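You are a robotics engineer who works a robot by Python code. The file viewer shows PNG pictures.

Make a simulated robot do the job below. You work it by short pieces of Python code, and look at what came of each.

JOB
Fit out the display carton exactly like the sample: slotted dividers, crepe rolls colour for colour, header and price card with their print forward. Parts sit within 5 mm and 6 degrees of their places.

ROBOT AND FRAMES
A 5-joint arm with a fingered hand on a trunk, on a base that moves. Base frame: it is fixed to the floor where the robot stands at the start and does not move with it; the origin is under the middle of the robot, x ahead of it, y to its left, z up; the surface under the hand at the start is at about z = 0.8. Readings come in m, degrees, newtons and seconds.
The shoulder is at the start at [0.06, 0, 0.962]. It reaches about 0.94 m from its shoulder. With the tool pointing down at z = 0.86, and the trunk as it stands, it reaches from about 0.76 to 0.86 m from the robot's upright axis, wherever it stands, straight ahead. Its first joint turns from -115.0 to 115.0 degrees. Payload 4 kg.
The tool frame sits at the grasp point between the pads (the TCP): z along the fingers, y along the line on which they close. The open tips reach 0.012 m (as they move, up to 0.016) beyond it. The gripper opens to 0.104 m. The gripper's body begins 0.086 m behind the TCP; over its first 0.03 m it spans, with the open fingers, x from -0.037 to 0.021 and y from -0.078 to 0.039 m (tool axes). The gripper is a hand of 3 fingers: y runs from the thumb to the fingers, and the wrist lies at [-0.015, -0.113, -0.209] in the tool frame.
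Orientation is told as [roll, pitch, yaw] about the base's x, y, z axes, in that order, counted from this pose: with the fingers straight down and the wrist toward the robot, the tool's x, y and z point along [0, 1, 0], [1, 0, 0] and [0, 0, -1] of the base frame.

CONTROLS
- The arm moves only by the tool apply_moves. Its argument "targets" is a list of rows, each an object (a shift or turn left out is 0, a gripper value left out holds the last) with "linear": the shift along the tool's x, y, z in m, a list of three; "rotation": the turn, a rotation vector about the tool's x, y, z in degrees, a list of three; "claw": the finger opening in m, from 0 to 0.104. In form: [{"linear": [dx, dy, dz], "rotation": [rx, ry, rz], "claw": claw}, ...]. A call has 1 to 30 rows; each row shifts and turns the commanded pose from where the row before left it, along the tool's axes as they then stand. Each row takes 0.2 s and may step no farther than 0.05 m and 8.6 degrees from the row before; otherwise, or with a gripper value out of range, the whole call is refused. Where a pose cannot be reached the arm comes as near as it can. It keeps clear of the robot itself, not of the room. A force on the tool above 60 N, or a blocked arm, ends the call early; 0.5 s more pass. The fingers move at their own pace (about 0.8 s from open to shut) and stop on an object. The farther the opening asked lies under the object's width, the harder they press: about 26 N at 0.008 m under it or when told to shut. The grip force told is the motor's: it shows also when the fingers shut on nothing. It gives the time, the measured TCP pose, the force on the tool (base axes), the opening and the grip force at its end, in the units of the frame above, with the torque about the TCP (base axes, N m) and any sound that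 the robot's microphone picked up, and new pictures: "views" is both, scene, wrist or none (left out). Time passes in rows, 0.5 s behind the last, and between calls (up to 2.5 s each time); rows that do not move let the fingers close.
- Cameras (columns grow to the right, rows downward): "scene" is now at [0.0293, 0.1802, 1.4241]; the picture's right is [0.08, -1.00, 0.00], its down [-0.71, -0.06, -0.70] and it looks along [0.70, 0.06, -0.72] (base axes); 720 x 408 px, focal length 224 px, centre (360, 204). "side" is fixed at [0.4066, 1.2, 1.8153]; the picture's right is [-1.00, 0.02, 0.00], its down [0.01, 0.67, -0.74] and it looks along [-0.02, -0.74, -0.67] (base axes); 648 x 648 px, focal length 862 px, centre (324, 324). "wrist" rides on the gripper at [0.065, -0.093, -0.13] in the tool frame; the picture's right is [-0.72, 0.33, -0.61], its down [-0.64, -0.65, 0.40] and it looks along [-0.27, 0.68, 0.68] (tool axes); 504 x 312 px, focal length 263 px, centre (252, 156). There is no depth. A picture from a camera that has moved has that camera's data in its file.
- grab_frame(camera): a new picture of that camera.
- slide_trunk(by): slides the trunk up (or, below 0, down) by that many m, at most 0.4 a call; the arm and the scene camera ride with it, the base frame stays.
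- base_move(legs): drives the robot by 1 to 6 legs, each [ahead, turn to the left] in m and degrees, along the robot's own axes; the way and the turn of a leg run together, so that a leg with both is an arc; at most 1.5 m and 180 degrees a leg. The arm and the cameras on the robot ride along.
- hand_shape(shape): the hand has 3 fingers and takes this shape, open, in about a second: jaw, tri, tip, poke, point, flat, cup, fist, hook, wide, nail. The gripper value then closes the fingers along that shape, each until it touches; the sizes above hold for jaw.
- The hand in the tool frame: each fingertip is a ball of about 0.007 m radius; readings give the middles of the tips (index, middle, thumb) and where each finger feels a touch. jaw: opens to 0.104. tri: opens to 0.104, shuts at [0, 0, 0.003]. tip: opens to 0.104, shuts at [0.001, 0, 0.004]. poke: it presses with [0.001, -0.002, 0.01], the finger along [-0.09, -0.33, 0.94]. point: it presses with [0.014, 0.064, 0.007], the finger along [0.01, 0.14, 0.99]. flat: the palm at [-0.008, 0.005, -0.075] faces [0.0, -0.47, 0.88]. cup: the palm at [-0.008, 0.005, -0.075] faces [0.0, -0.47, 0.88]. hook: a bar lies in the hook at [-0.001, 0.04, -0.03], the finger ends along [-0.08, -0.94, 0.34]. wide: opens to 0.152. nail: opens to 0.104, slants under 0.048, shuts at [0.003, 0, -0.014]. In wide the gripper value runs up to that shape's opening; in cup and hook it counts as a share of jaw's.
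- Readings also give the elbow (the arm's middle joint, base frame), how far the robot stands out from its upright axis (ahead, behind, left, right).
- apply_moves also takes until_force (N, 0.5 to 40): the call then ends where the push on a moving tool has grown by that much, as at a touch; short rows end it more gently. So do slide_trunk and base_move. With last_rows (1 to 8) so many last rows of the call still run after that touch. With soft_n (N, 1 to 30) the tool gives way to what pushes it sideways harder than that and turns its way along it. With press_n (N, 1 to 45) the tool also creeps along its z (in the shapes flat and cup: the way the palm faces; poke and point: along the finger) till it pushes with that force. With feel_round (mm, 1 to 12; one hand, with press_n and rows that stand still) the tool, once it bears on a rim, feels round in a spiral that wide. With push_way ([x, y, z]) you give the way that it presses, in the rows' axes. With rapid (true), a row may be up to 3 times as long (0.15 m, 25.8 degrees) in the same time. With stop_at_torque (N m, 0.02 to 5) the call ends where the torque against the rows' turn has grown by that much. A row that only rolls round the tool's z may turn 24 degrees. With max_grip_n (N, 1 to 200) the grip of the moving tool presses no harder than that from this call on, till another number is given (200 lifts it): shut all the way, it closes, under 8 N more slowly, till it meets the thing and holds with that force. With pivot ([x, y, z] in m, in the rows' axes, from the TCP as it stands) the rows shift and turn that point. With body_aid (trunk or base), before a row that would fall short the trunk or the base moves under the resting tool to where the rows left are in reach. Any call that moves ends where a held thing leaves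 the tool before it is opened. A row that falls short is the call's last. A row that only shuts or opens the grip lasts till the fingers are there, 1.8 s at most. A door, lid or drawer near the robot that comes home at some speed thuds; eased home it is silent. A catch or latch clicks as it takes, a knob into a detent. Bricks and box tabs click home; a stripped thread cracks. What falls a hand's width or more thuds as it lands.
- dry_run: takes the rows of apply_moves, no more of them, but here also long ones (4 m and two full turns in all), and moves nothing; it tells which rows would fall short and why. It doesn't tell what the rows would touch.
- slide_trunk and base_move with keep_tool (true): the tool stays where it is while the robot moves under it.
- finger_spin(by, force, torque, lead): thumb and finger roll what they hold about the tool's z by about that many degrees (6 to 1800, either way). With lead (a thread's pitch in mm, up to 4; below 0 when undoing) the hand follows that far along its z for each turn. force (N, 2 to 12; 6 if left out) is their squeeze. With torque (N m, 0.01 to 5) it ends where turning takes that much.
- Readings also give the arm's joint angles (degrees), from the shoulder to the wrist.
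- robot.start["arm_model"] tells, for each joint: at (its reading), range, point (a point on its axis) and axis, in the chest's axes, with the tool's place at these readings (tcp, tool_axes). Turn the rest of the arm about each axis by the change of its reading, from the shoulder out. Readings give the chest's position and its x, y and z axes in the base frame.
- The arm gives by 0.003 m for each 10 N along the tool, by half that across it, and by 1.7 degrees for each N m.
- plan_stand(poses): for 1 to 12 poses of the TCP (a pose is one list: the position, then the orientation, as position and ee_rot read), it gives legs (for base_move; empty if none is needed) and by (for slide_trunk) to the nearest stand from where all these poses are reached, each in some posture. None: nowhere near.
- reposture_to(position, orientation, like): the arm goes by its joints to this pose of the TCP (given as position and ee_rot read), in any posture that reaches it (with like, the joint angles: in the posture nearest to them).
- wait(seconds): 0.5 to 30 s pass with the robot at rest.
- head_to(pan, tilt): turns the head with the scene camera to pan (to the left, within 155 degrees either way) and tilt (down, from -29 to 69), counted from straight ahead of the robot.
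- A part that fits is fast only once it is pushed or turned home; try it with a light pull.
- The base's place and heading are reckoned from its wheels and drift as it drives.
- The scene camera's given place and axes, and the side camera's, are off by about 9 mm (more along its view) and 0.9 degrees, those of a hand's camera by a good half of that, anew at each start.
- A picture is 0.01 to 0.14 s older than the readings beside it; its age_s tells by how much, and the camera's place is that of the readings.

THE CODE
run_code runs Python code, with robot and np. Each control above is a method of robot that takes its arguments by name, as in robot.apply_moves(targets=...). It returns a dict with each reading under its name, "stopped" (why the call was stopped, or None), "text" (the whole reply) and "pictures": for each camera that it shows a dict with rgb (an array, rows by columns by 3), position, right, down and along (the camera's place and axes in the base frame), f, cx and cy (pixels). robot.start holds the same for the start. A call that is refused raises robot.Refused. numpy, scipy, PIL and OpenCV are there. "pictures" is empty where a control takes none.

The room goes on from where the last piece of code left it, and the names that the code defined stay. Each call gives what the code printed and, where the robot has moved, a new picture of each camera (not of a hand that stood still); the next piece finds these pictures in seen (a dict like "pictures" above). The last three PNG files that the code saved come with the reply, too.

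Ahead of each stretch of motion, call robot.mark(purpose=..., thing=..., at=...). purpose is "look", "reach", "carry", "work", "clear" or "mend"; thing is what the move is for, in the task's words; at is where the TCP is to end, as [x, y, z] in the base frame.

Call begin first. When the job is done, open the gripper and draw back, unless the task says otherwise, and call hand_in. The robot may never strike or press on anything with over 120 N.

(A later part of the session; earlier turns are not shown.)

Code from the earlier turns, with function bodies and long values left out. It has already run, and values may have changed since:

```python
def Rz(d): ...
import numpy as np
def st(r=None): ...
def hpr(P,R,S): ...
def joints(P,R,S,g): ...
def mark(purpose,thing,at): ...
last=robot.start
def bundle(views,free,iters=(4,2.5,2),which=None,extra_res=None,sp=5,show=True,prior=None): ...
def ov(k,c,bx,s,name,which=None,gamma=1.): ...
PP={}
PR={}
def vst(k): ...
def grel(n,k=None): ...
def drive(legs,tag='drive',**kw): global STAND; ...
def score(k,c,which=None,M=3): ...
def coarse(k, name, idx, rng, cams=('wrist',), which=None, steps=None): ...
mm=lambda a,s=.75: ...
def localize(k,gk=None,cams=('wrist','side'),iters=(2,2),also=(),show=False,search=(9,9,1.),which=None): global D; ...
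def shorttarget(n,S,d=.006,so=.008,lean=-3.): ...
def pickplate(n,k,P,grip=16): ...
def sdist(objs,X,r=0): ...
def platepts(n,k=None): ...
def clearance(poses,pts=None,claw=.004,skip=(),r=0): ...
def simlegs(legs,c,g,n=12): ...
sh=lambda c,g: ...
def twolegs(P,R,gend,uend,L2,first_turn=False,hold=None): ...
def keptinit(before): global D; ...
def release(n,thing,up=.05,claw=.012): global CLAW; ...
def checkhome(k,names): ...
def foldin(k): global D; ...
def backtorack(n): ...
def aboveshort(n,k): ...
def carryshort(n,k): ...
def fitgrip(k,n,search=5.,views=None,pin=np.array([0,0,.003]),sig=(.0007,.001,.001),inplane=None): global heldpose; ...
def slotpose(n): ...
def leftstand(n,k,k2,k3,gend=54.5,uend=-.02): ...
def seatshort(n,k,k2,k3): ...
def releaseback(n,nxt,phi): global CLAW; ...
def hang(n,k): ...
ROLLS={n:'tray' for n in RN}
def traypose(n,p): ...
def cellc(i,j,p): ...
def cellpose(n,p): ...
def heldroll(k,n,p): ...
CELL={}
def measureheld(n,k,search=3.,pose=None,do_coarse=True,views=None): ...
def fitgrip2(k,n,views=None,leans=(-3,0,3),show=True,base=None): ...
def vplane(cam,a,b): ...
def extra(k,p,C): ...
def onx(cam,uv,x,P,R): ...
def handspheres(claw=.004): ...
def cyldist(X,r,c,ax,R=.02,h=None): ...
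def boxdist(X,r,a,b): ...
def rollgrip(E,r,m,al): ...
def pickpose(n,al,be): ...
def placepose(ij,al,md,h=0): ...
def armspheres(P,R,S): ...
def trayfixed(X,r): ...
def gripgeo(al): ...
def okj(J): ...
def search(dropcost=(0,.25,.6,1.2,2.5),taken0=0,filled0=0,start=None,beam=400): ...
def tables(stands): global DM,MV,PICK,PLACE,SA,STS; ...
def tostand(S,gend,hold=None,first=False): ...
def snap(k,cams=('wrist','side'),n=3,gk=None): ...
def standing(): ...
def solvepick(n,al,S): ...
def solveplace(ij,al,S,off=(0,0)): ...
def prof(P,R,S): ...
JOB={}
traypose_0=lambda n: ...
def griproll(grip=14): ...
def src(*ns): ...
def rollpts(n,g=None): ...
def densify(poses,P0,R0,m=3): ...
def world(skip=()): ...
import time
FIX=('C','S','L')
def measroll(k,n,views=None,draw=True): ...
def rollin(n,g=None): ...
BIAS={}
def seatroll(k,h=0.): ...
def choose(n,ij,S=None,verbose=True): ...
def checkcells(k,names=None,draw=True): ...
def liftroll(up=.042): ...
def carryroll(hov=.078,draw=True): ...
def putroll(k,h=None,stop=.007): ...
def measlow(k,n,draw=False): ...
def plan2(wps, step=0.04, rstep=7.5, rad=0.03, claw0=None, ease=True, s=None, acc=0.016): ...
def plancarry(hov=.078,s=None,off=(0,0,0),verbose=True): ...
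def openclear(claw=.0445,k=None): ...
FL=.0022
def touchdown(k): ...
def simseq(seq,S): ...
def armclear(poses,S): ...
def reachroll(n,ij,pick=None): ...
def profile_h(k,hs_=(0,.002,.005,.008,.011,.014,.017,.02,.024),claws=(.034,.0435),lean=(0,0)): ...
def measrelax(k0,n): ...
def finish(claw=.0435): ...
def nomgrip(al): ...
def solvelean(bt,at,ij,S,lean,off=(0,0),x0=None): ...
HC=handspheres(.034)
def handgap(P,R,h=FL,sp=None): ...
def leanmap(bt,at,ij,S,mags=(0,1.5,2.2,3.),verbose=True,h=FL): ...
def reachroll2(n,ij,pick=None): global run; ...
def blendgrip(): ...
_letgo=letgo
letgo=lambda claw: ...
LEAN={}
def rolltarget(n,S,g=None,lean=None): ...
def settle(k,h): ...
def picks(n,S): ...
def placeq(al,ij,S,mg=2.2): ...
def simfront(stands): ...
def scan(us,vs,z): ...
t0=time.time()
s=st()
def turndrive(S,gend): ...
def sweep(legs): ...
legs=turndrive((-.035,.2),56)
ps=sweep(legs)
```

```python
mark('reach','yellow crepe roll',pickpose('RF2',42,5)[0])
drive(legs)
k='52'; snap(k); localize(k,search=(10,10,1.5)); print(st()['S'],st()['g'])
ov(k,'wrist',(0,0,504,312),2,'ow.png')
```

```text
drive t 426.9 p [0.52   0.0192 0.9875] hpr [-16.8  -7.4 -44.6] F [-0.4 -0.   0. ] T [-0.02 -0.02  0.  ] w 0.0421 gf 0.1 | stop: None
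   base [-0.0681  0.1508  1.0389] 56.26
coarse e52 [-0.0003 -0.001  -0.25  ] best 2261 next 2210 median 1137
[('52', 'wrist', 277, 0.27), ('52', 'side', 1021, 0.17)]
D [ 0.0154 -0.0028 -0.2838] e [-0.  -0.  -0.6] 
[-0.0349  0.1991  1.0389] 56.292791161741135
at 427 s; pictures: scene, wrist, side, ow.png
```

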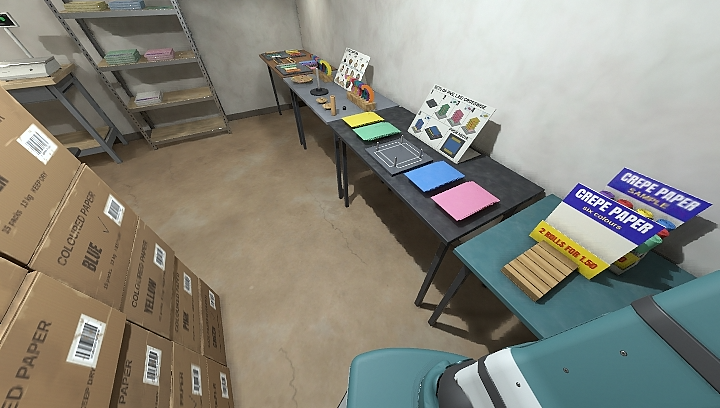

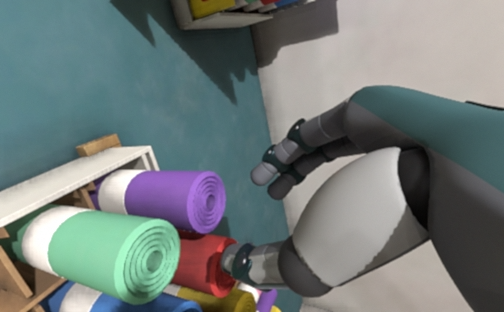

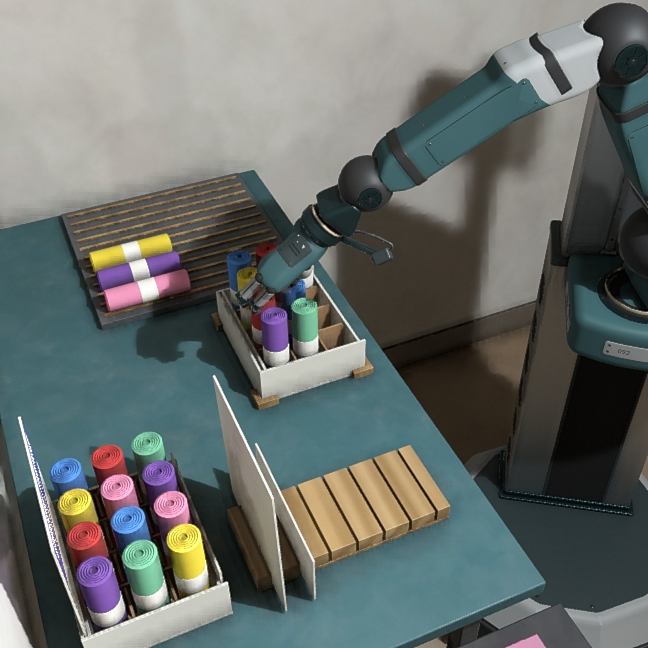

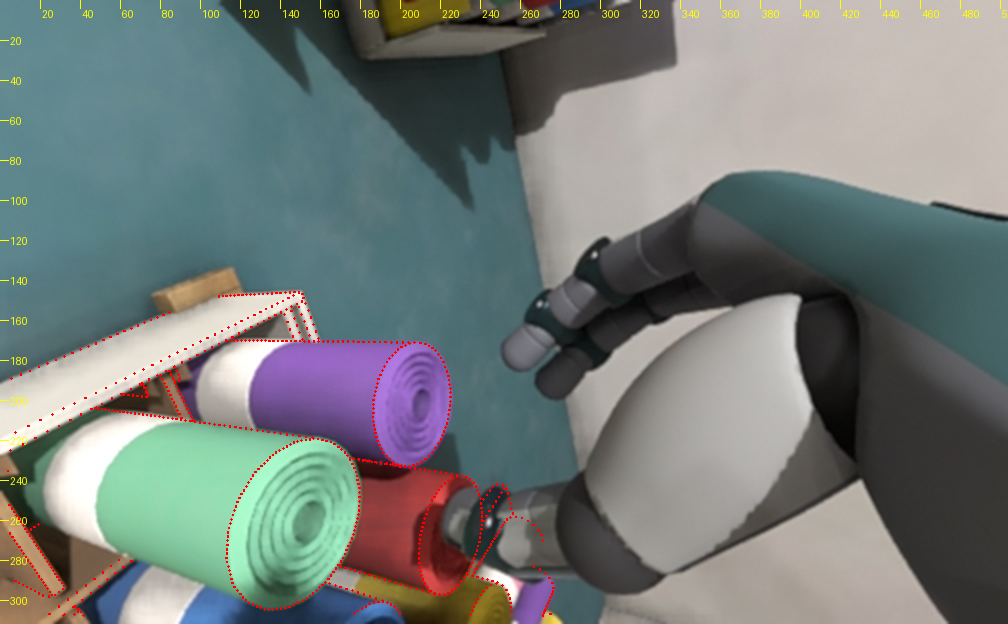

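```python
S=st()['S']; a=solvepick('RF2',42,S); b=solveplace((0,0),45,S); print({k_:v for k_,v in a.items() if k_!='R'},b['md'],b['h'])
k=reachroll2('RF2',(0,0),pick=(a,b))
```

```text
{'al': 42, 'be': 6.002876233719002, 'P': array([ 0.5931, -0.381 ,  0.8383]), 'fix': np.float64(0.002620105748228272), 'mt': np.float64(0.00281540493692239), 'mc': np.float64(0.04803039893605393)} -65.11053607838659 0.012
rows 19 zt 0.02 clearance 0.0162 0.0232 arm 0.074
above RF2 t 431.8 p [ 0.5934 -0.3821  0.876 ] hpr [-45.3 -12.1  61.3] F [ 0.7 -0.2  0.4] T [-0.05 -0.03 -0.02] w 0.0445 gf 0.2 | stop: None
    ["joints allow a turn about the tool's z of: [0.0, 0.0]"]
coarse eaRF2 [-0.0015  0.    ] best 1269 next 1140 median 689
[('aRF2', 'wrist', 200, 0.18), ('aRF2', 'side', 723, 0.22)]
e [-1.1 -0.3 -0.1] [-0.11 -0.01 -0.17] roll off [ 0.0001 -0.0002  0.118 ] to go mm [  1.1   0.  -36.5] turn left [-0.13  0.1  -0.12]
at 432 s; pictures: scene, wrist, side, ow.png
```

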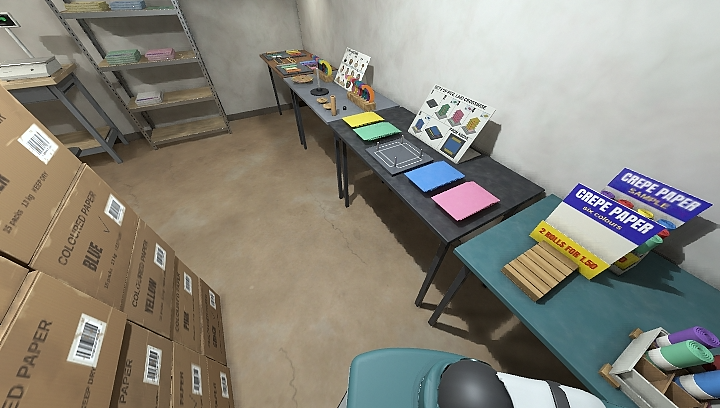

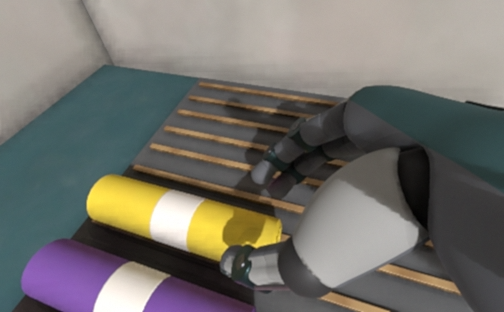

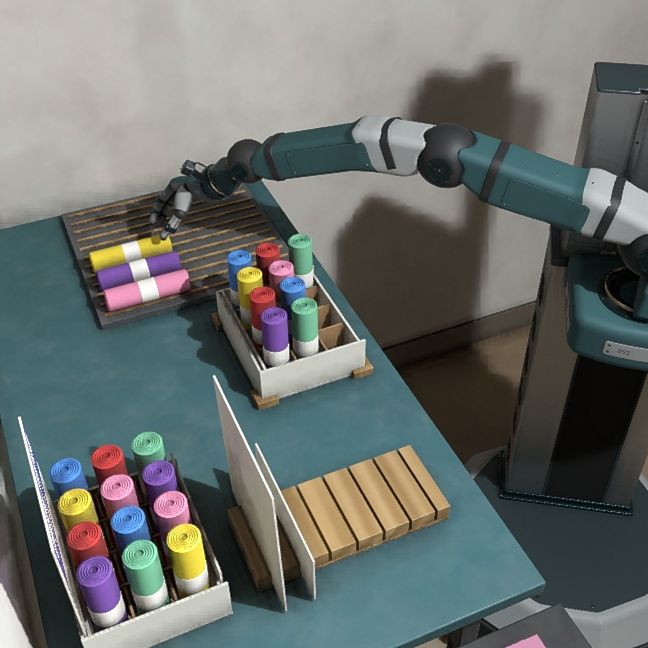

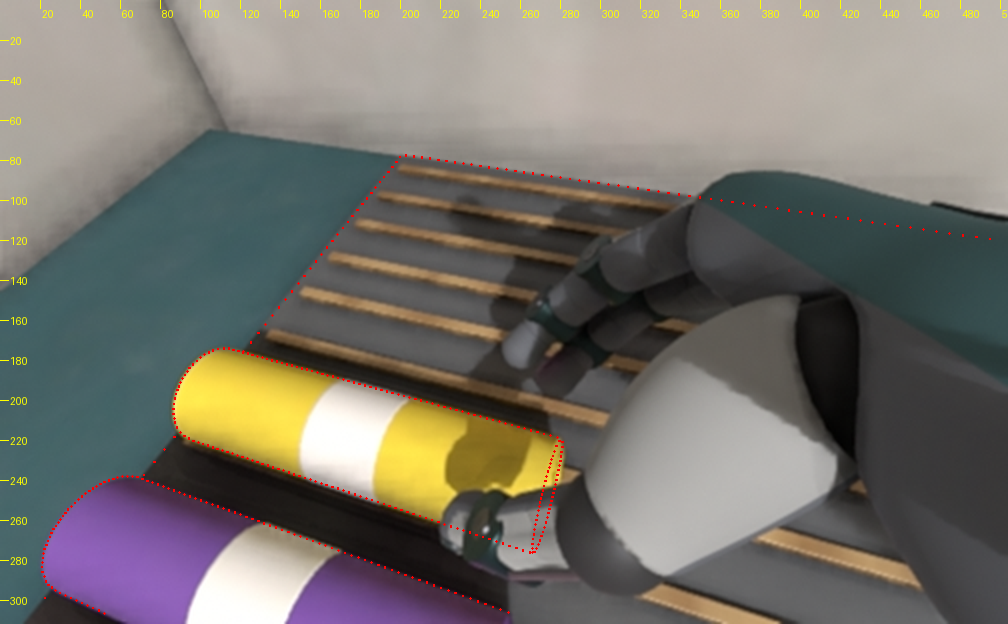

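```python
griproll(); liftroll()
assert last['grip_width']>.03
blendgrip(); LEAN[0,0]=(-.6,1.8); EC=np.array([0,-.001,0])
k=carryroll(); profile_h(k,lean=LEAN[0,0]); leanmap(*rollin('RF2'),(0,0),vst(k)['S']);
```

```text
down t 433.7 p [ 0.5941 -0.3822  0.8386] hpr [-45.3 -12.4  61.3] F [-0.6  0.2  0.4] T [0.01 0.03 0.02] w 0.0445 gf 0.0 | stop: None
    ["joints allow a turn about the tool's z of: [0.0, 0.0]"]
shut t 435.0 p [ 0.5945 -0.3822  0.8387] hpr [-45.2 -12.3  61.4] F [0.  2.7 0.6] T [0.06 0.01 0.04] w 0.0337 gf 13.9 | stop: None
    ['mean force: [-0.52, 0.5, 0.29]', 'touch: [[0.0051, 0.0191, 0.0055], [-0.011, 0.0195, 0.0028], [-0.0005, -0.0185, 0.0022]]', "joints allow a turn about the tool's z of: [0.0, 0.0]"]
[[0.0062, 0.0231, 0.004], [-0.0108, 0.0235, 0.0034], [0.0002, -0.0247, 0.0023]]
lift RF2 t 436.3 p [ 0.5935 -0.3829  0.8806] hpr [-45.4 -12.2  61.3] F [-0.1  0.1 -0.2] T [ 0.    0.05 -0.02] w 0.0339 gf 13.6 | stop: None
    ['touch: [[0.005, 0.019, 0.0043], [-0.0108, 0.0186, 0.0029], [0.0001, -0.0188, 0.0031]]', "joints allow a turn about the tool's z of: [0.0, 0.0]"]
coarse gRF2 [0. 0. 1. 0.] best 965 next 930 median 663
[('lRF2', 'wrist', 241, 0.22), ('lRF2', 'side', 551, 0.22)]
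g [0.7 1.9 4.1] [-2.64  0.13]
blend [ 0.0007  0.0013  0.0036 -2.1956 -0.4611]
carry rows 25 zc 0.105 f1 0.3 clear far 25.1 all: roll 9.5 hand 34.5 J [ 73.9 -14.2  42.6  -9.9 -61.1   0.3] [101.5  67.5 138.2  20.5  59.6   0.7]
hover RF2 t 441.8 p [0.4088 0.0333 1.0173] hpr [-17.7 -20.8 -61. ] F [-0.   0.2 -1.1] T [ 0.    0.   -0.04] w 0.0334 gf 14.1 | stop: None
    ['touch: [[0.005, 0.0186, 0.0054], [-0.0105, 0.0189, 0.0036], [-0.0003, -0.0188, 0.0025]]', "joints allow a turn about the tool's z of: [0.0, 0.0]"]
coarse ebRF2 [ 0.0023 -0.0008 -0.0008] best 3097 next 2861 median 2224
coarse gRF2 [0. 1.] best 680 next 629 median 556
[('bRF2', 'wrist', 632, 0.2), ('bRF2', 'side', 745, 0.21)]
e [ 1.7 -0.1  0.5] [ 0.06  0.05 -0.19] g [-0.8  1.2  2.1] [-2.15  0.26]
bottom off mm [ 2.4  2.5 79.1] top off [-0.8  5.8] tilt 1.8
0.034 0:4.2(10,s13) 2:4.3(10,s14) 5:4.9(10,s13) 8:5.7(10,s12) 11:6.7(10,s12) 14:8.3(10,s11) 17:9.6(10,s11) 20:11.3(10,s11) 24:14.0(10,s11)
0.0435 0:2.8(10,s13) 2:2.8(10,s13) 5:3.0(10,s12) 8:3.5(10,s12) 11:4.5(10,s11) 14:5.4(10,s11) 17:7.0(10,s11) 20:9.0(10,s11) 24:12.0(10,s11)
   lean 0.0 dir 0 gap -2.3 drop needed 10;   lean 1.5 dir 120 gap 1.9 drop needed 0;   lean 2.2 dir 120 gap 3.9 drop needed 0;   lean 3.0 dir 120 gap 6.2 drop needed 0;
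at 442 s; pictures: scene, wrist, side, ow.png, os.png
```

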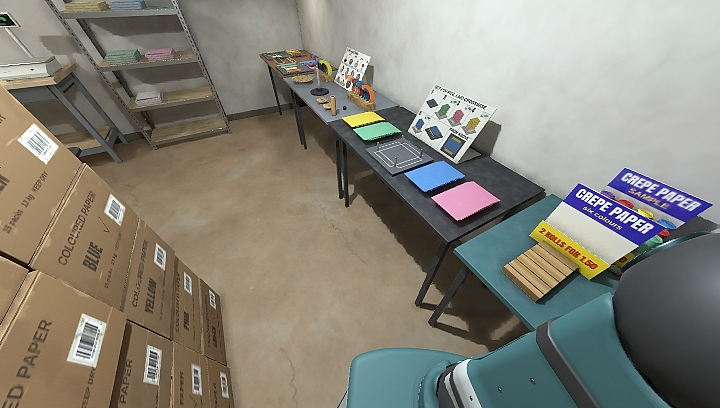

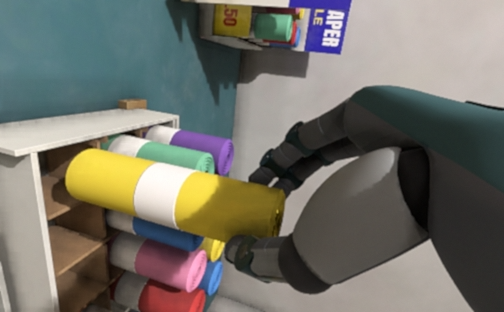

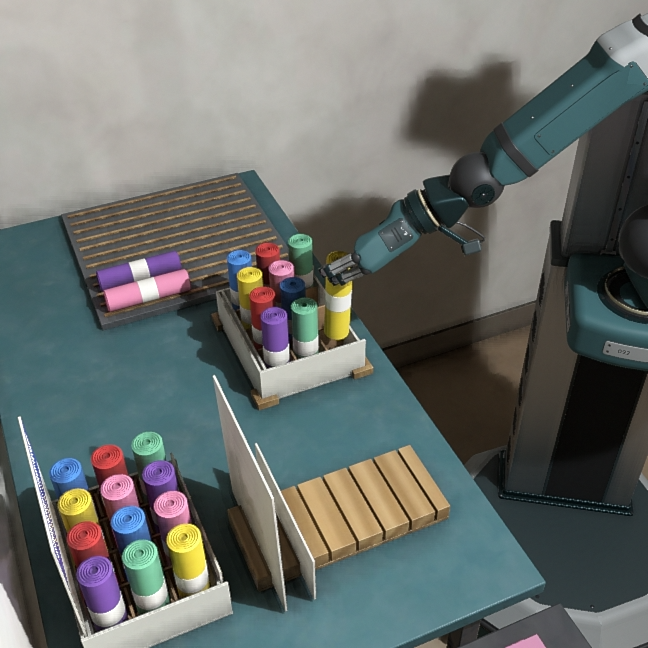

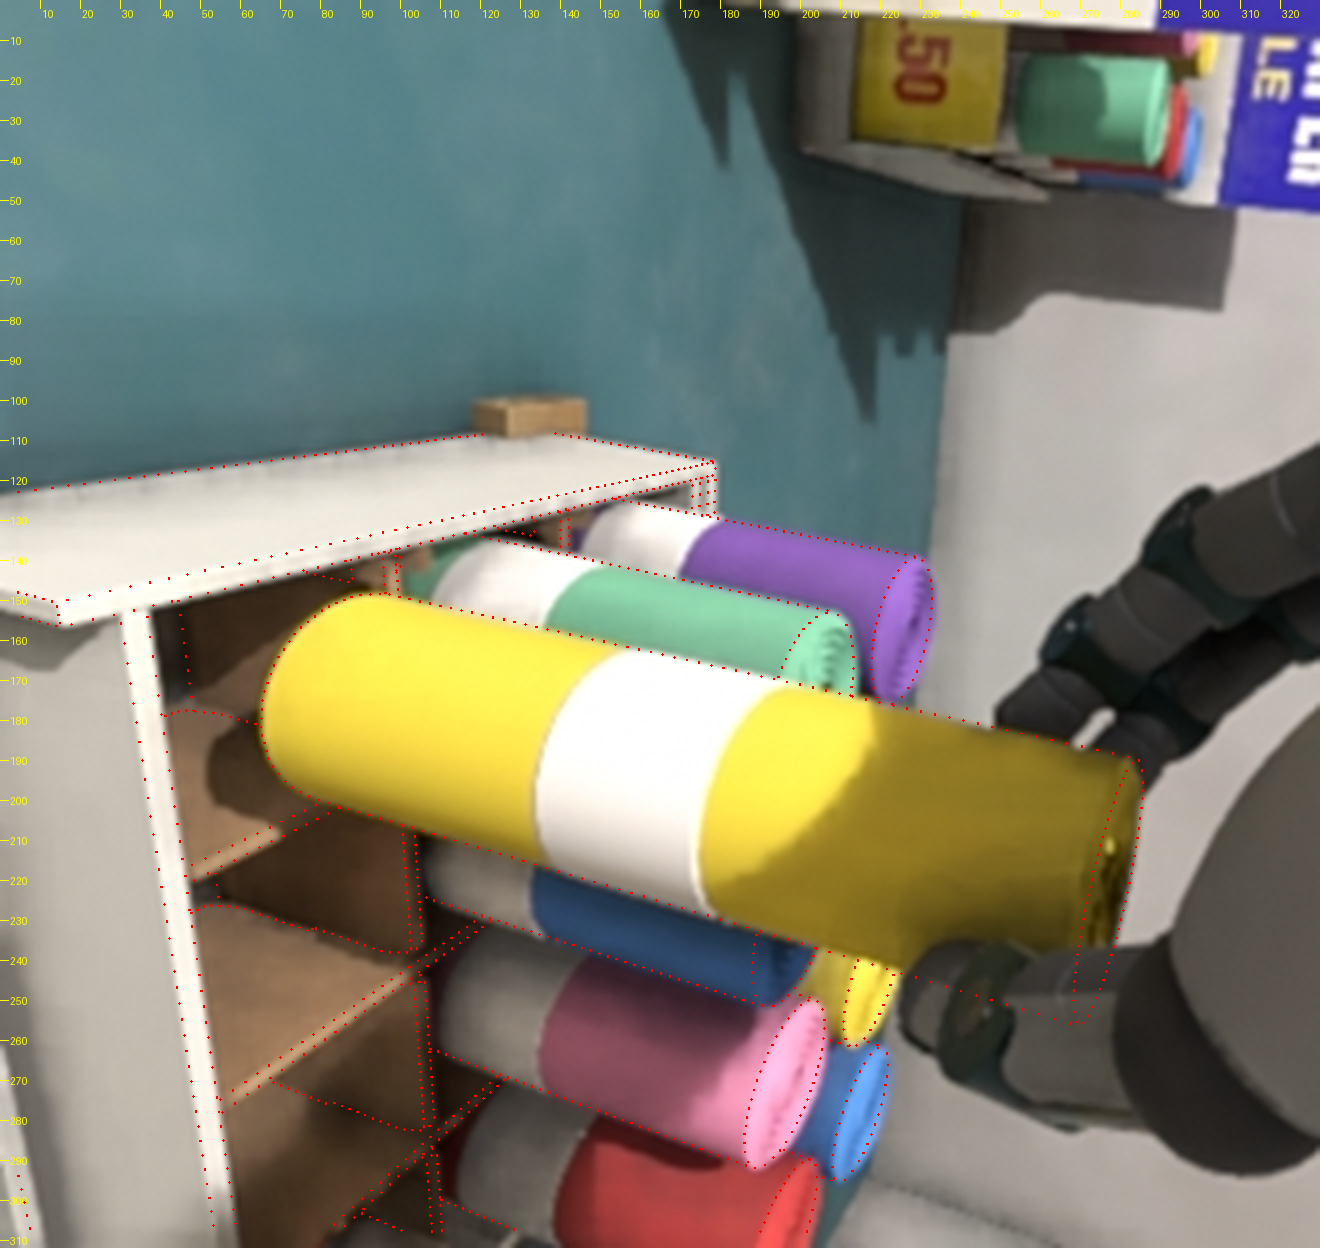

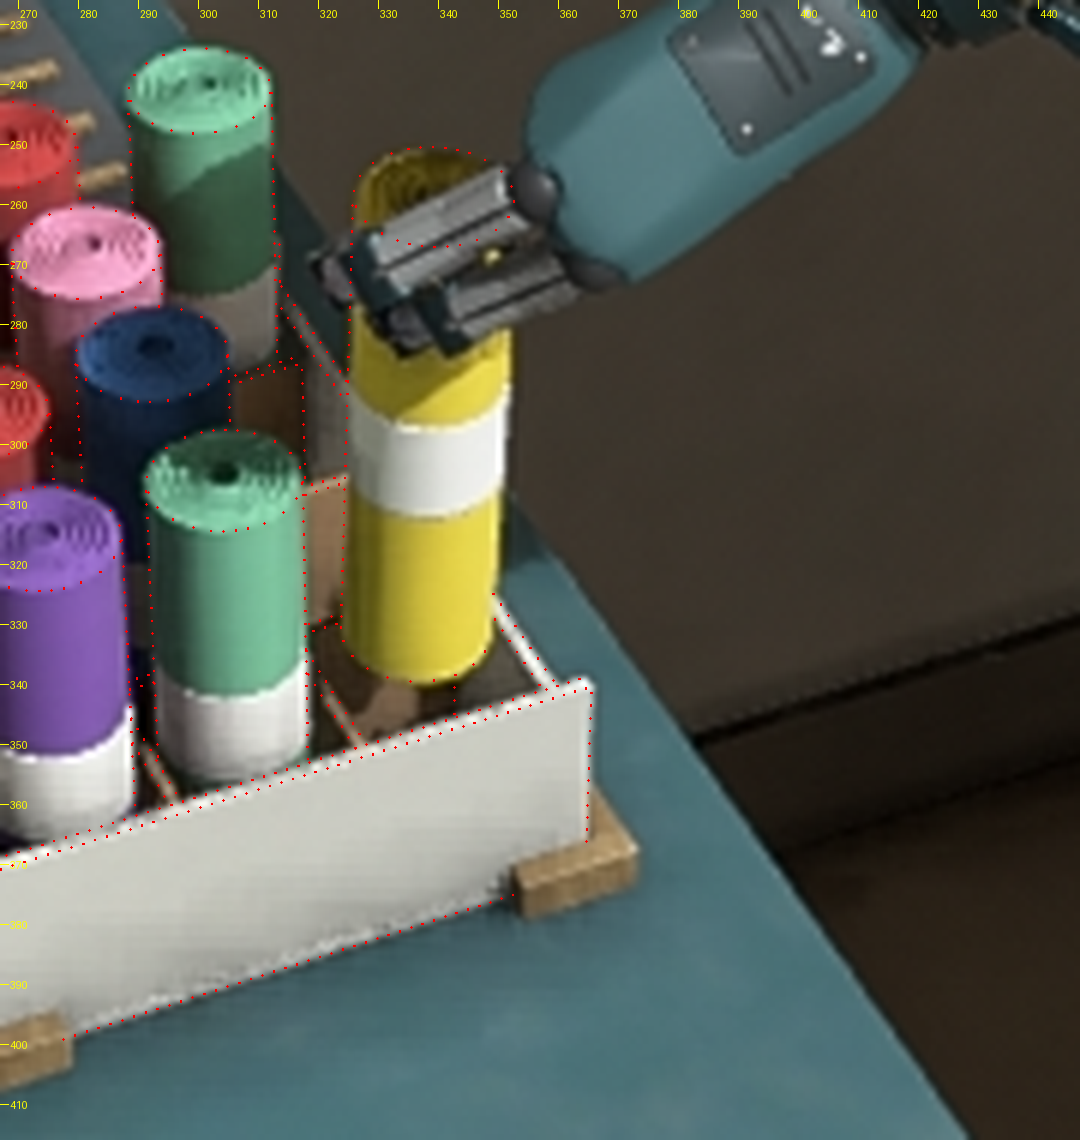

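```python
LEAN[0,0]=(-.8,1.4)
k2=putroll(k,stop=.012)
assert np.linalg.norm(JOB['bot'][:2])<.0045
k3=settle(k2,.0019)
assert JOB['bot'][2]<.0045 and np.linalg.norm(JOB['bot'][:2])<.002
letgo=lambda claw:_letgo(claw,up=.04)
finish()
```

```text
rows 6 roll clear 0.0039 hand 0.0045
lower t 444.9 p [0.4093 0.031  0.9518] hpr [-17.8 -20.1 -61.5] F [-0.4 -0.2 -0.9] T [-0.01  0.01 -0.01] w 0.0318 gf 12.7 | stop: None
    ['touch: [[0.0053, 0.0193, 0.0049], [-0.01, 0.0192, 0.0029], [-0.0009, -0.0188, 0.0035]]', "joints allow a turn about the tool's z of: [0.0, 0.0]"]
coarse esRF2 [-0.0015  0.     -0.0008] best 2466 next 2094 median 1766
[('sRF2', 'wrist', 445, 0.25), ('sRF2', 'side', 742, 0.23)]
e [ 0.1 -0.1  0.5] [ 0.21  0.28 -0.3 ] bottom off mm [-1.8  0.2 14.5] top off [-2.5  3.9]
last bit t 446.3 p [0.4095 0.0309 0.941 ] hpr [-17.8 -20.2 -61.5] F [0.  0.1 1.6] T [ 0.    0.01 -0.01] w 0.0338 gf 3.6 | stop: stopped in row 3: the force on the tool changed by as much as was asked; the commanded pose now lies on the row's line, as far along as the tool got
    ['touch: [[0.0051, 0.0181, 0.005], [-0.011, 0.0191, 0.0027], [-0.0005, -0.02, 0.0041]]', "joints allow a turn about the tool's z of: [0.0, 0.0]", "stopped in row 3: the force on the tool changed by as much as was asked; the commanded pose now lies on the row's line, as far along as the tool got"]
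coarse etRF2_ [ 0.0023 -0.0008 -0.0008] best 2359 next 2307 median 1908
[('tRF2_', 'wrist', 419, 0.31), ('tRF2_', 'side', 746, 0.23)]
e [ 1.7 -0.5  0.2] [ 0.24  0.32 -0.31] bottom off mm [-0.8 -1.6  2.9] top off [-1.3  2.2]
gap closed 2.7 open 1.5
let go t 448.9 p [0.4108 0.0302 0.9798] hpr [-18.1 -20.2 -61.5] F [ 1.  -0.6 -0.2] T [-0.01  0.   -0.01] w 0.0421 gf 0.0 | stop: None
    ["joints allow a turn about the tool's z of: [0.0, 0.0]"]
coarse erRF2 [0.     0.0008 0.0008] best 2985 next 2903 median 2396
coarse cRF2 [ 0.0008 -0.0037] best 484 next 462 median 283
[('rRF2', 'wrist', 573, 0.23), ('rRF2', 'side', 721, 0.22)]
RF2 (0, 0) off mm [ 1.3 -3.9  0.7] tilt [0.1 0.1] | others {'RF3': [-0.4, 3.2], 'RF4': [-1.6, -2.8], 'RF5': [2.3, 2.0], 'RN0': [-1.0, 1.5], 'RN1': [1.6, -0.9], 'RN2': [-0.8, 0.9], 'RN3': [-2.0, 0.2], 'RN4': [-3.5, 0.9], 'RN5': [-0.8, -1.8]}
at 449 s; pictures: scene, wrist, side
```

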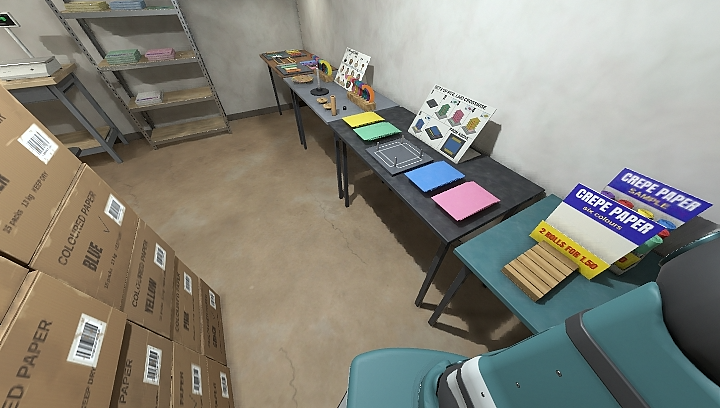

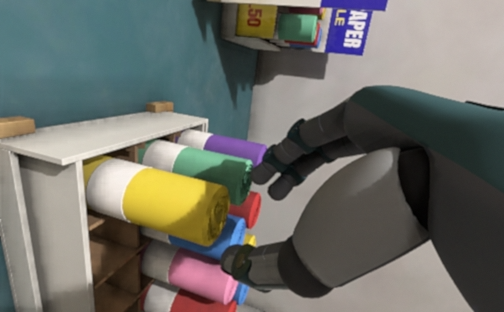

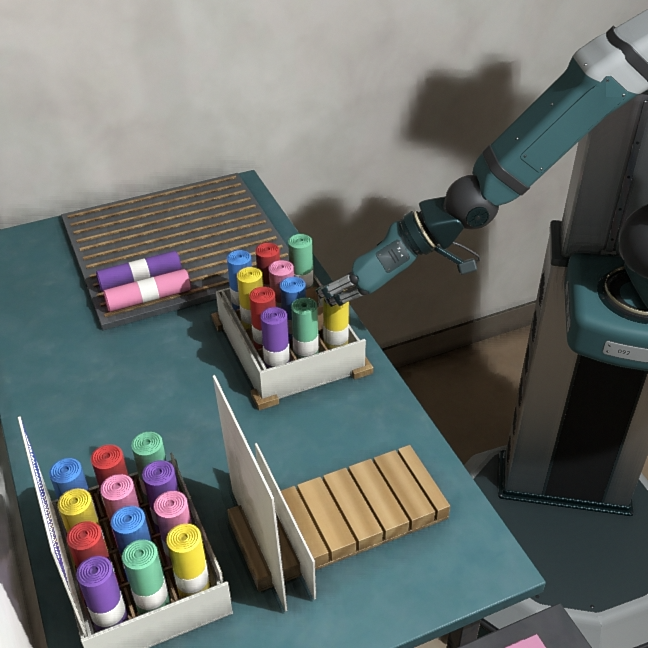

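```python
k='r2RF2'; snap(k,cams=('wrist','side','scene'),n=6); PP['e'+k]=PP['erRF2'].copy()
names=[m for m,w in ROLLS.items() if w=='cell']
shots=['r2RF2','bRF2','rRN0','rRF3','bRF3','rRN1','rRF4','52']
pr={'e'+x:(np.zeros(6),np.array([.003,.003,.001,.15,.15,.25])) for x in shots}; pr.update({'c'+m:(np.array([0,0,0,0,.0004]),np.array([.01,.01,.1,.1,.0003])) for m in names})
print(PR.get('wrist'),PR.get('rr'),PR.get('hr')); keep={x:np.copy(PP[x]) for x in PP}
t0=time.time()
bundle([(x,'wrist') for x in shots]+[(k,'side'),('aRF2','side')],['c'+m for m in names]+['e'+x for x in shots]+['rr'],iters=(2,1.5),which=FIX+('R',),sp=4,show=False,prior=pr)
print(time.time()-t0,PP['rr'],PP['hr']); print({m:(PP['c'+m][:2]*1e3).round(1).tolist() for m in names}); print({x:(PP['e'+x]*[1e3,1e3,1e3,1,1,1]).round(2).tolist() for x in shots})
ov(k,'wrist',(0,90,290,312),5,'ow.png',which=FIX+('R',)); ov(k,'side',(270,260,380,380),9,'os.png',which=FIX+('R',))
```

```text
(array([0., 0., 0., 0., 0., 0.]), array([0.004, 0.004, 0.005, 0.5  , 0.5  , 0.5  ])) (array(0.02), array(0.002)) (array(0.15), array(0.002))
[('r2RF2', 'wrist', 461, 0.27), ('bRF2', 'wrist', 429, 0.23), ('rRN0', 'wrist', 529, 0.24), ('rRF3', 'wrist', 723, 0.26), ('bRF3', 'wrist', 703, 0.27), ('rRN1', 'wrist', 430, 0.19), ('rRF4', 'wrist', 727, 0.22), ('52', 'wrist', 303, 0.19), ('r2RF2', 'side', 592, 0.22), ('aRF2', 'side', 666, 0.2)]
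77.64384508132935 0.019962710249678176 0.1471661413488444
{'RF2': [1.0, -3.6], 'RF3': [-0.4, 2.8], 'RF4': [-1.7, -2.9], 'RF5': [2.6, 1.6], 'RN0': [-0.8, 1.6], 'RN1': [1.5, -0.8], 'RN2': [-0.6, 1.2], 'RN3': [-2.1, 0.3], 'RN4': [-3.4, 1.0], 'RN5': [-0.9, -1.6]}
{'r2RF2': [1.19, 0.26, 0.45, 0.11, 0.22, -0.34], 'bRF2': [1.47, 0.02, 0.68, 0.07, 0.05, -0.22], 'rRN0': [-1.7, 0.58, 0.32, -0.03, 0.06, -0.02], 'rRF3': [-0.94, 0.2, 0.42, -0.05, 0.02, 0.04], 'bRF3': [-0.7, -0.5, 0.23, 0.04, 0.12, 0.02], 'rRN1': [-0.86, -0.08, 0.79, 0.1, -0.06, -0.03], 'rRF4': [-0.83, -0.02, -0.53, -0.05, 0.08, 0.05], '52': [0.12, -0.26, -0.66, 0.04, -0.0, -0.11]}
at 449 s; pictures: ow.png, os.png
```

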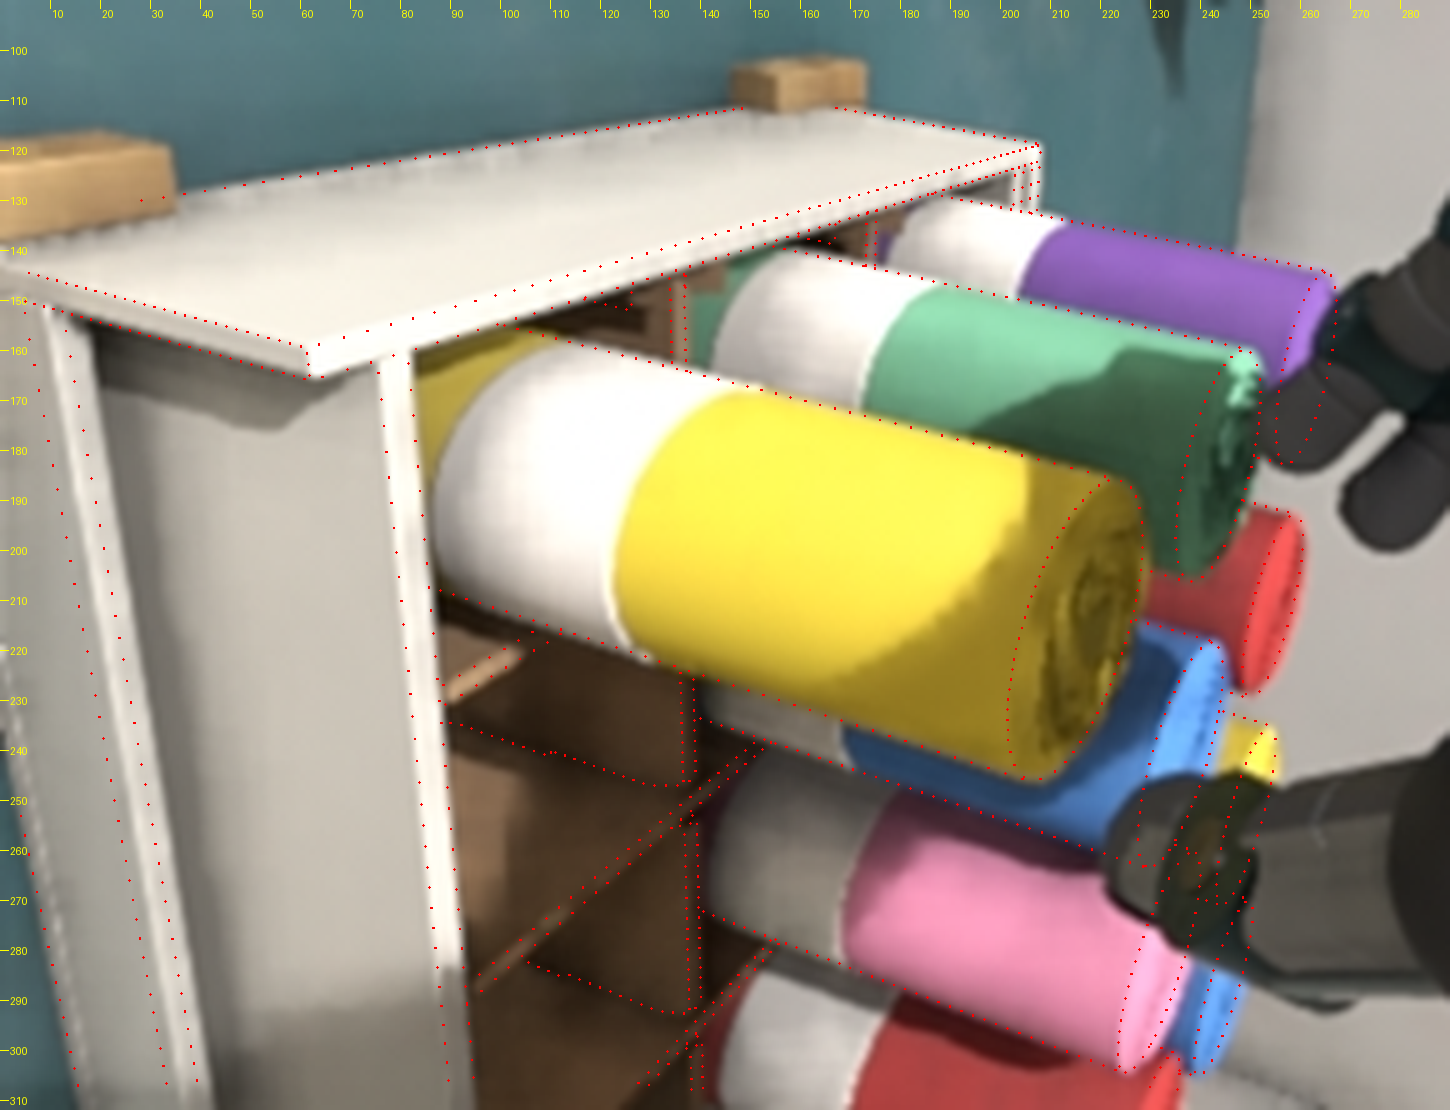

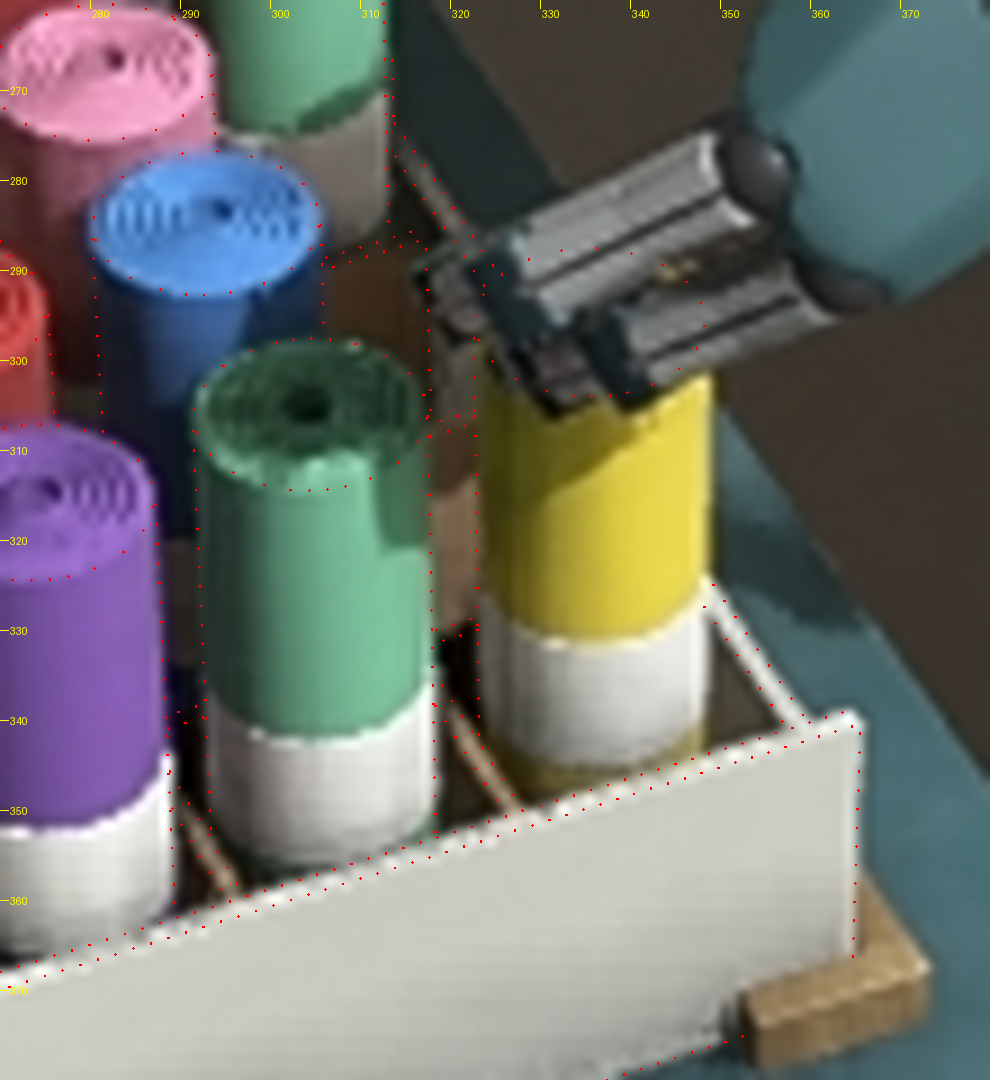

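```python
s=st(); dirv=np.array([np.cos(np.radians(s['g'])),np.sin(np.radians(s['g'])),0]); print(s['S'],s['g'])
def evalB(t):
    S=s['S']+t*dirv; R0=dict(ROLLS); C0=dict(CELL); print('t',t,S.round(3))
    try:
        for n,ij in (('RF1',(0,2)),('RF0',(0,1))):
            for al in range(30,44,2):
                a=solvepick(n,al,S)
                if a is None or a['fix']<.0008 or a['mt']<.0015 or a['mc']<.006: continue
                q=placeq(al,ij,S); print('  ',n,al,'be %.1f tray %.1f rolls %.1f carton %.1f'%(a['be'],a['fix']*1e3,a['mt']*1e3,a['mc']*1e3),'J',joints(a['P'],a['R'],S,s['g']).round(0)[:3],'place',None if q is None else (q[1],round(q[3]*1e3)))
            ROLLS[n]='cell'; CELL[n]=ij; PP['c'+n]=np.r_[BIAS.get(ij,(0,0)),0,0,0]
    finally:
        ROLLS.clear(); ROLLS.update(R0); CELL.clear(); CELL.update(C0); PP.pop('cRF1',0); PP.pop('cRF0',0)
for t in (.11,.125,.14): evalB(t)
```

```text
[-0.0349  0.1991  1.0389] 56.34559838233267
t 0.11 [0.026 0.291 1.039]
   RF1 32 be 8.4 tray 3.4 rolls 4.0 carton 39.5 J [106.  75.  31.] place (180, 10)
   RF1 34 be 6.4 tray 4.2 rolls 3.6 carton 36.2 J [106.  72.  39.] place (225, 8)
   RF1 36 be 4.3 tray 5.1 rolls 3.0 carton 28.2 J [106.  70.  44.] place (225, 7)
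   RF1 38 be 2.1 tray 6.1 rolls 2.2 carton 19.6 J [106.  68.  49.] place (180, 6)
   RF0 32 be 11.9 tray 1.1 rolls 50.0 carton 25.6 J [103.  63.  54.] place (225, 9)
   RF0 34 be 10.3 tray 1.7 rolls 50.0 carton 18.3 J [103.  62.  58.] place (225, 9)
   RF0 36 be 8.6 tray 2.3 rolls 50.0 carton 9.6 J [103.  61.  61.] place (225, 9)
t 0.125 [0.034 0.303 1.039]
   RF1 32 be 7.0 tray 4.3 rolls 3.8 carton 36.8 J [107.  76.  30.] place (225, 10)
   RF1 34 be 4.9 tray 5.2 rolls 3.3 carton 32.0 J [107.  73.  38.] place (225, 8)
   RF1 36 be 2.7 tray 6.2 rolls 2.5 carton 23.7 J [107.  70.  44.] place (180, 8)
   RF1 38 be 0.3 tray 7.1 rolls 1.7 carton 14.8 J [107.  69.  49.] place (180, 6)
   RF0 30 be 12.4 tray 1.3 rolls 50.0 carton 28.4 J [104.  65.  49.] place (225, 10)
   RF0 32 be 10.7 tray 1.9 rolls 50.0 carton 22.4 J [104.  64.  54.] place (225, 9)
   RF0 34 be 9.0 tray 2.6 rolls 50.0 carton 14.7 J [104.  62.  57.] place (225, 9)
t 0.14 [0.043 0.316 1.039]
   RF1 32 be 5.7 tray 5.2 rolls 3.5 carton 33.9 J [108.  77.  29.] place (180, 11)
   RF1 34 be 3.4 tray 6.2 rolls 2.7 carton 27.6 J [108.  73.  38.] place (180, 10)
   RF1 36 be 1.0 tray 7.1 rolls 1.9 carton 19.1 J [108.  71.  44.] place (180, 8)
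   RF0 30 be 11.3 tray 2.0 rolls 50.0 carton 25.3 J [105.  66.  49.] place (225, 9)
   RF0 32 be 9.5 tray 2.7 rolls 50.0 carton 19.0 J [105.  64.  53.] place (225, 9)
   RF0 34 be 7.6 tray 3.5 rolls 50.0 carton 10.9 J [105.  63.  57.] place (180, 9)
at 449 s; pictures: none, as the robot has not moved
```

```python
legs=[[.118,0.]]; ps=sweep(legs); clearance(ps,claw=.042)
mark('reach','purple crepe roll',pickpose('RF1',36,4)[0])
drive(legs)
k='53'; snap(k); localize(k,search=(6,6,1.)); print(st()['S'],st()['g'])
ov(k,'wrist',(0,0,504,312),2,'ow.png')
```

```text
clear: hand (0.0137, 'RN1', 0, 0) part None of 11
drive t 450.2 p [0.4763 0.1302 0.9805] hpr [-17.8 -20.2 -61.3] F [0.5 0.6 0.4] T [ 0.03  0.02 -0.03] w 0.0421 gf 0.0 | stop: None
   base [-0.0021  0.2473  1.0405] 56.48
coarse e53 [ 0.0015 -0.0015 -0.25  ] best 2498 next 2245 median 1589
[('53', 'wrist', 322, 0.21), ('53', 'side', 1095, 0.18)]
D [ 0.0163 -0.0027 -0.4696] e [ 0.   0.  -0.1] 
[0.0329 0.2974 1.0405] 56.29469080827178
at 450 s; pictures: scene, wrist, side, ow.png
```

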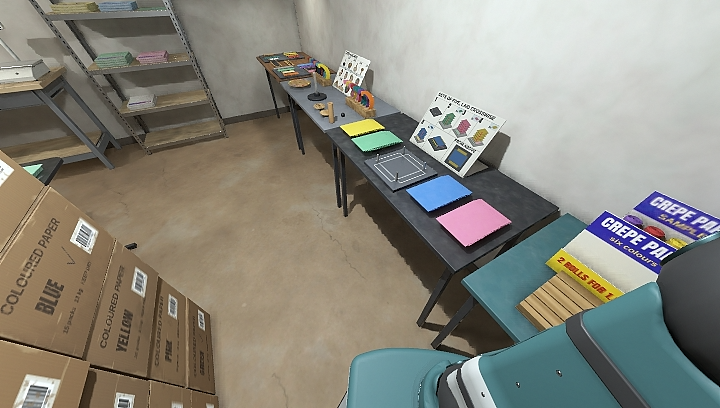

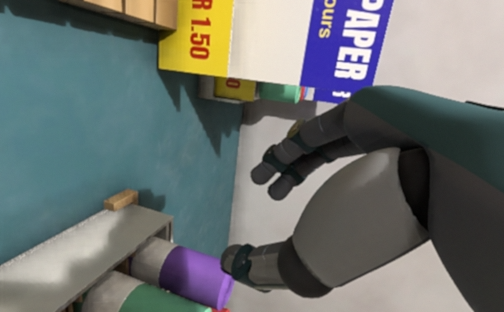

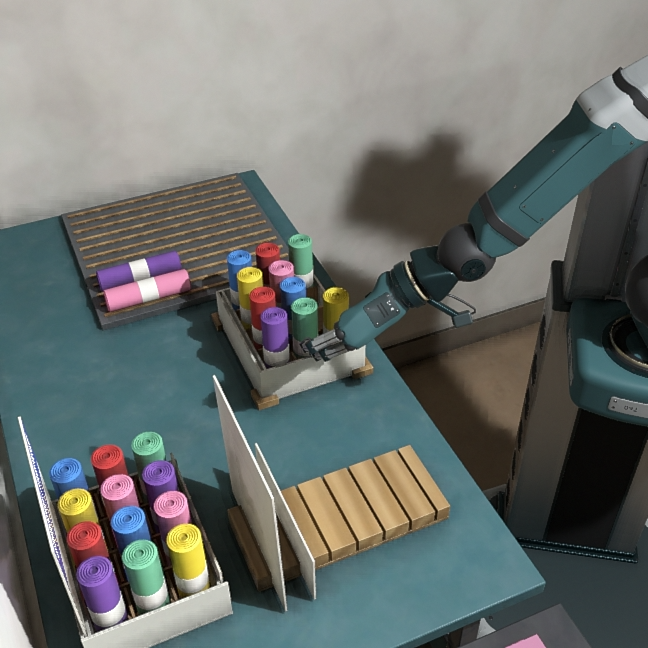

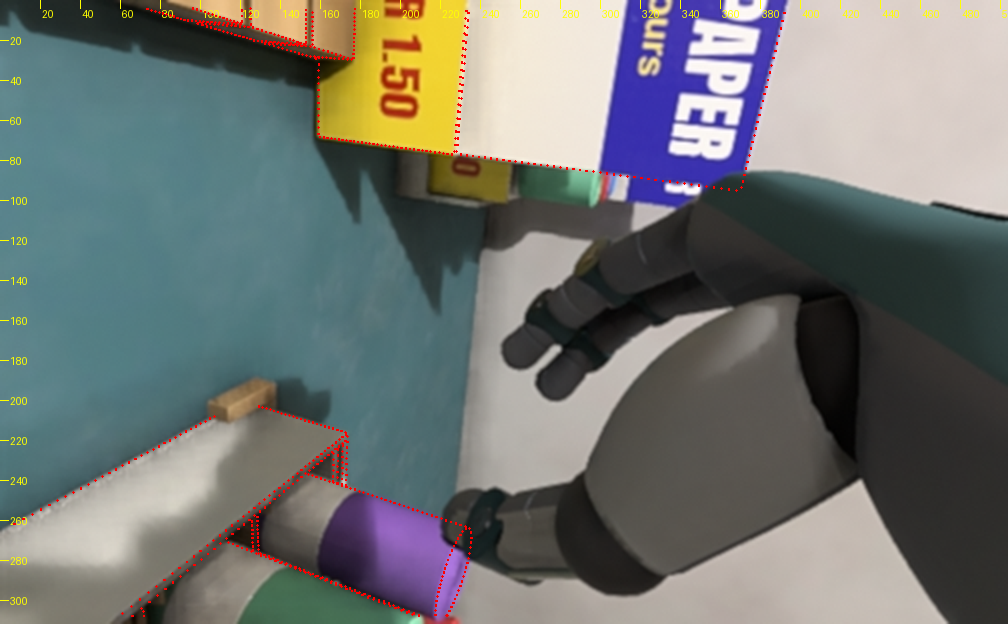

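```python
S=st()['S']; a=solvepick('RF1',35.5,S); b=solveplace((0,2),38,S); print({k_:v for k_,v in a.items() if k_!='R'},b['md'],b['h'])
k=reachroll2('RF1',(0,2),pick=(a,b))
```

```text
{'al': 35.5, 'be': 3.7931740475375713, 'P': array([ 0.5943, -0.3217,  0.8385]), 'fix': np.float64(0.005600551154156013), 'mt': np.float64(0.0028426915761399696), 'mc': np.float64(0.027990174190728412)} -85.59409066470693 0.028
rows 21 zt 0.04 clearance 0.0179 0.0197 arm 0.061
above RF1 t 454.9 p [ 0.5954 -0.3233  0.8762] hpr [-50.3  -9.6  53. ] F [-0.3  0.1  0. ] T [ 0.01 -0.02 -0.02] w 0.0442 gf 0.1 | stop: None
    ["joints allow a turn about the tool's z of: [0.0, 0.0]"]
coarse eaRF1 [-0.0015  0.0015] best 1304 next 1154 median 805
[('aRF1', 'wrist', 227, 0.18), ('aRF1', 'side', 706, 0.22)]
e [-1.4  1.8 -0.4] [-0.02  0.03 -0.11] roll off [-0.0001  0.0001  0.0012] to go mm [  0.5  -0.6 -37.6] turn left [-0.43  0.    0.13]
at 455 s; pictures: scene, wrist, side, ow.png
```

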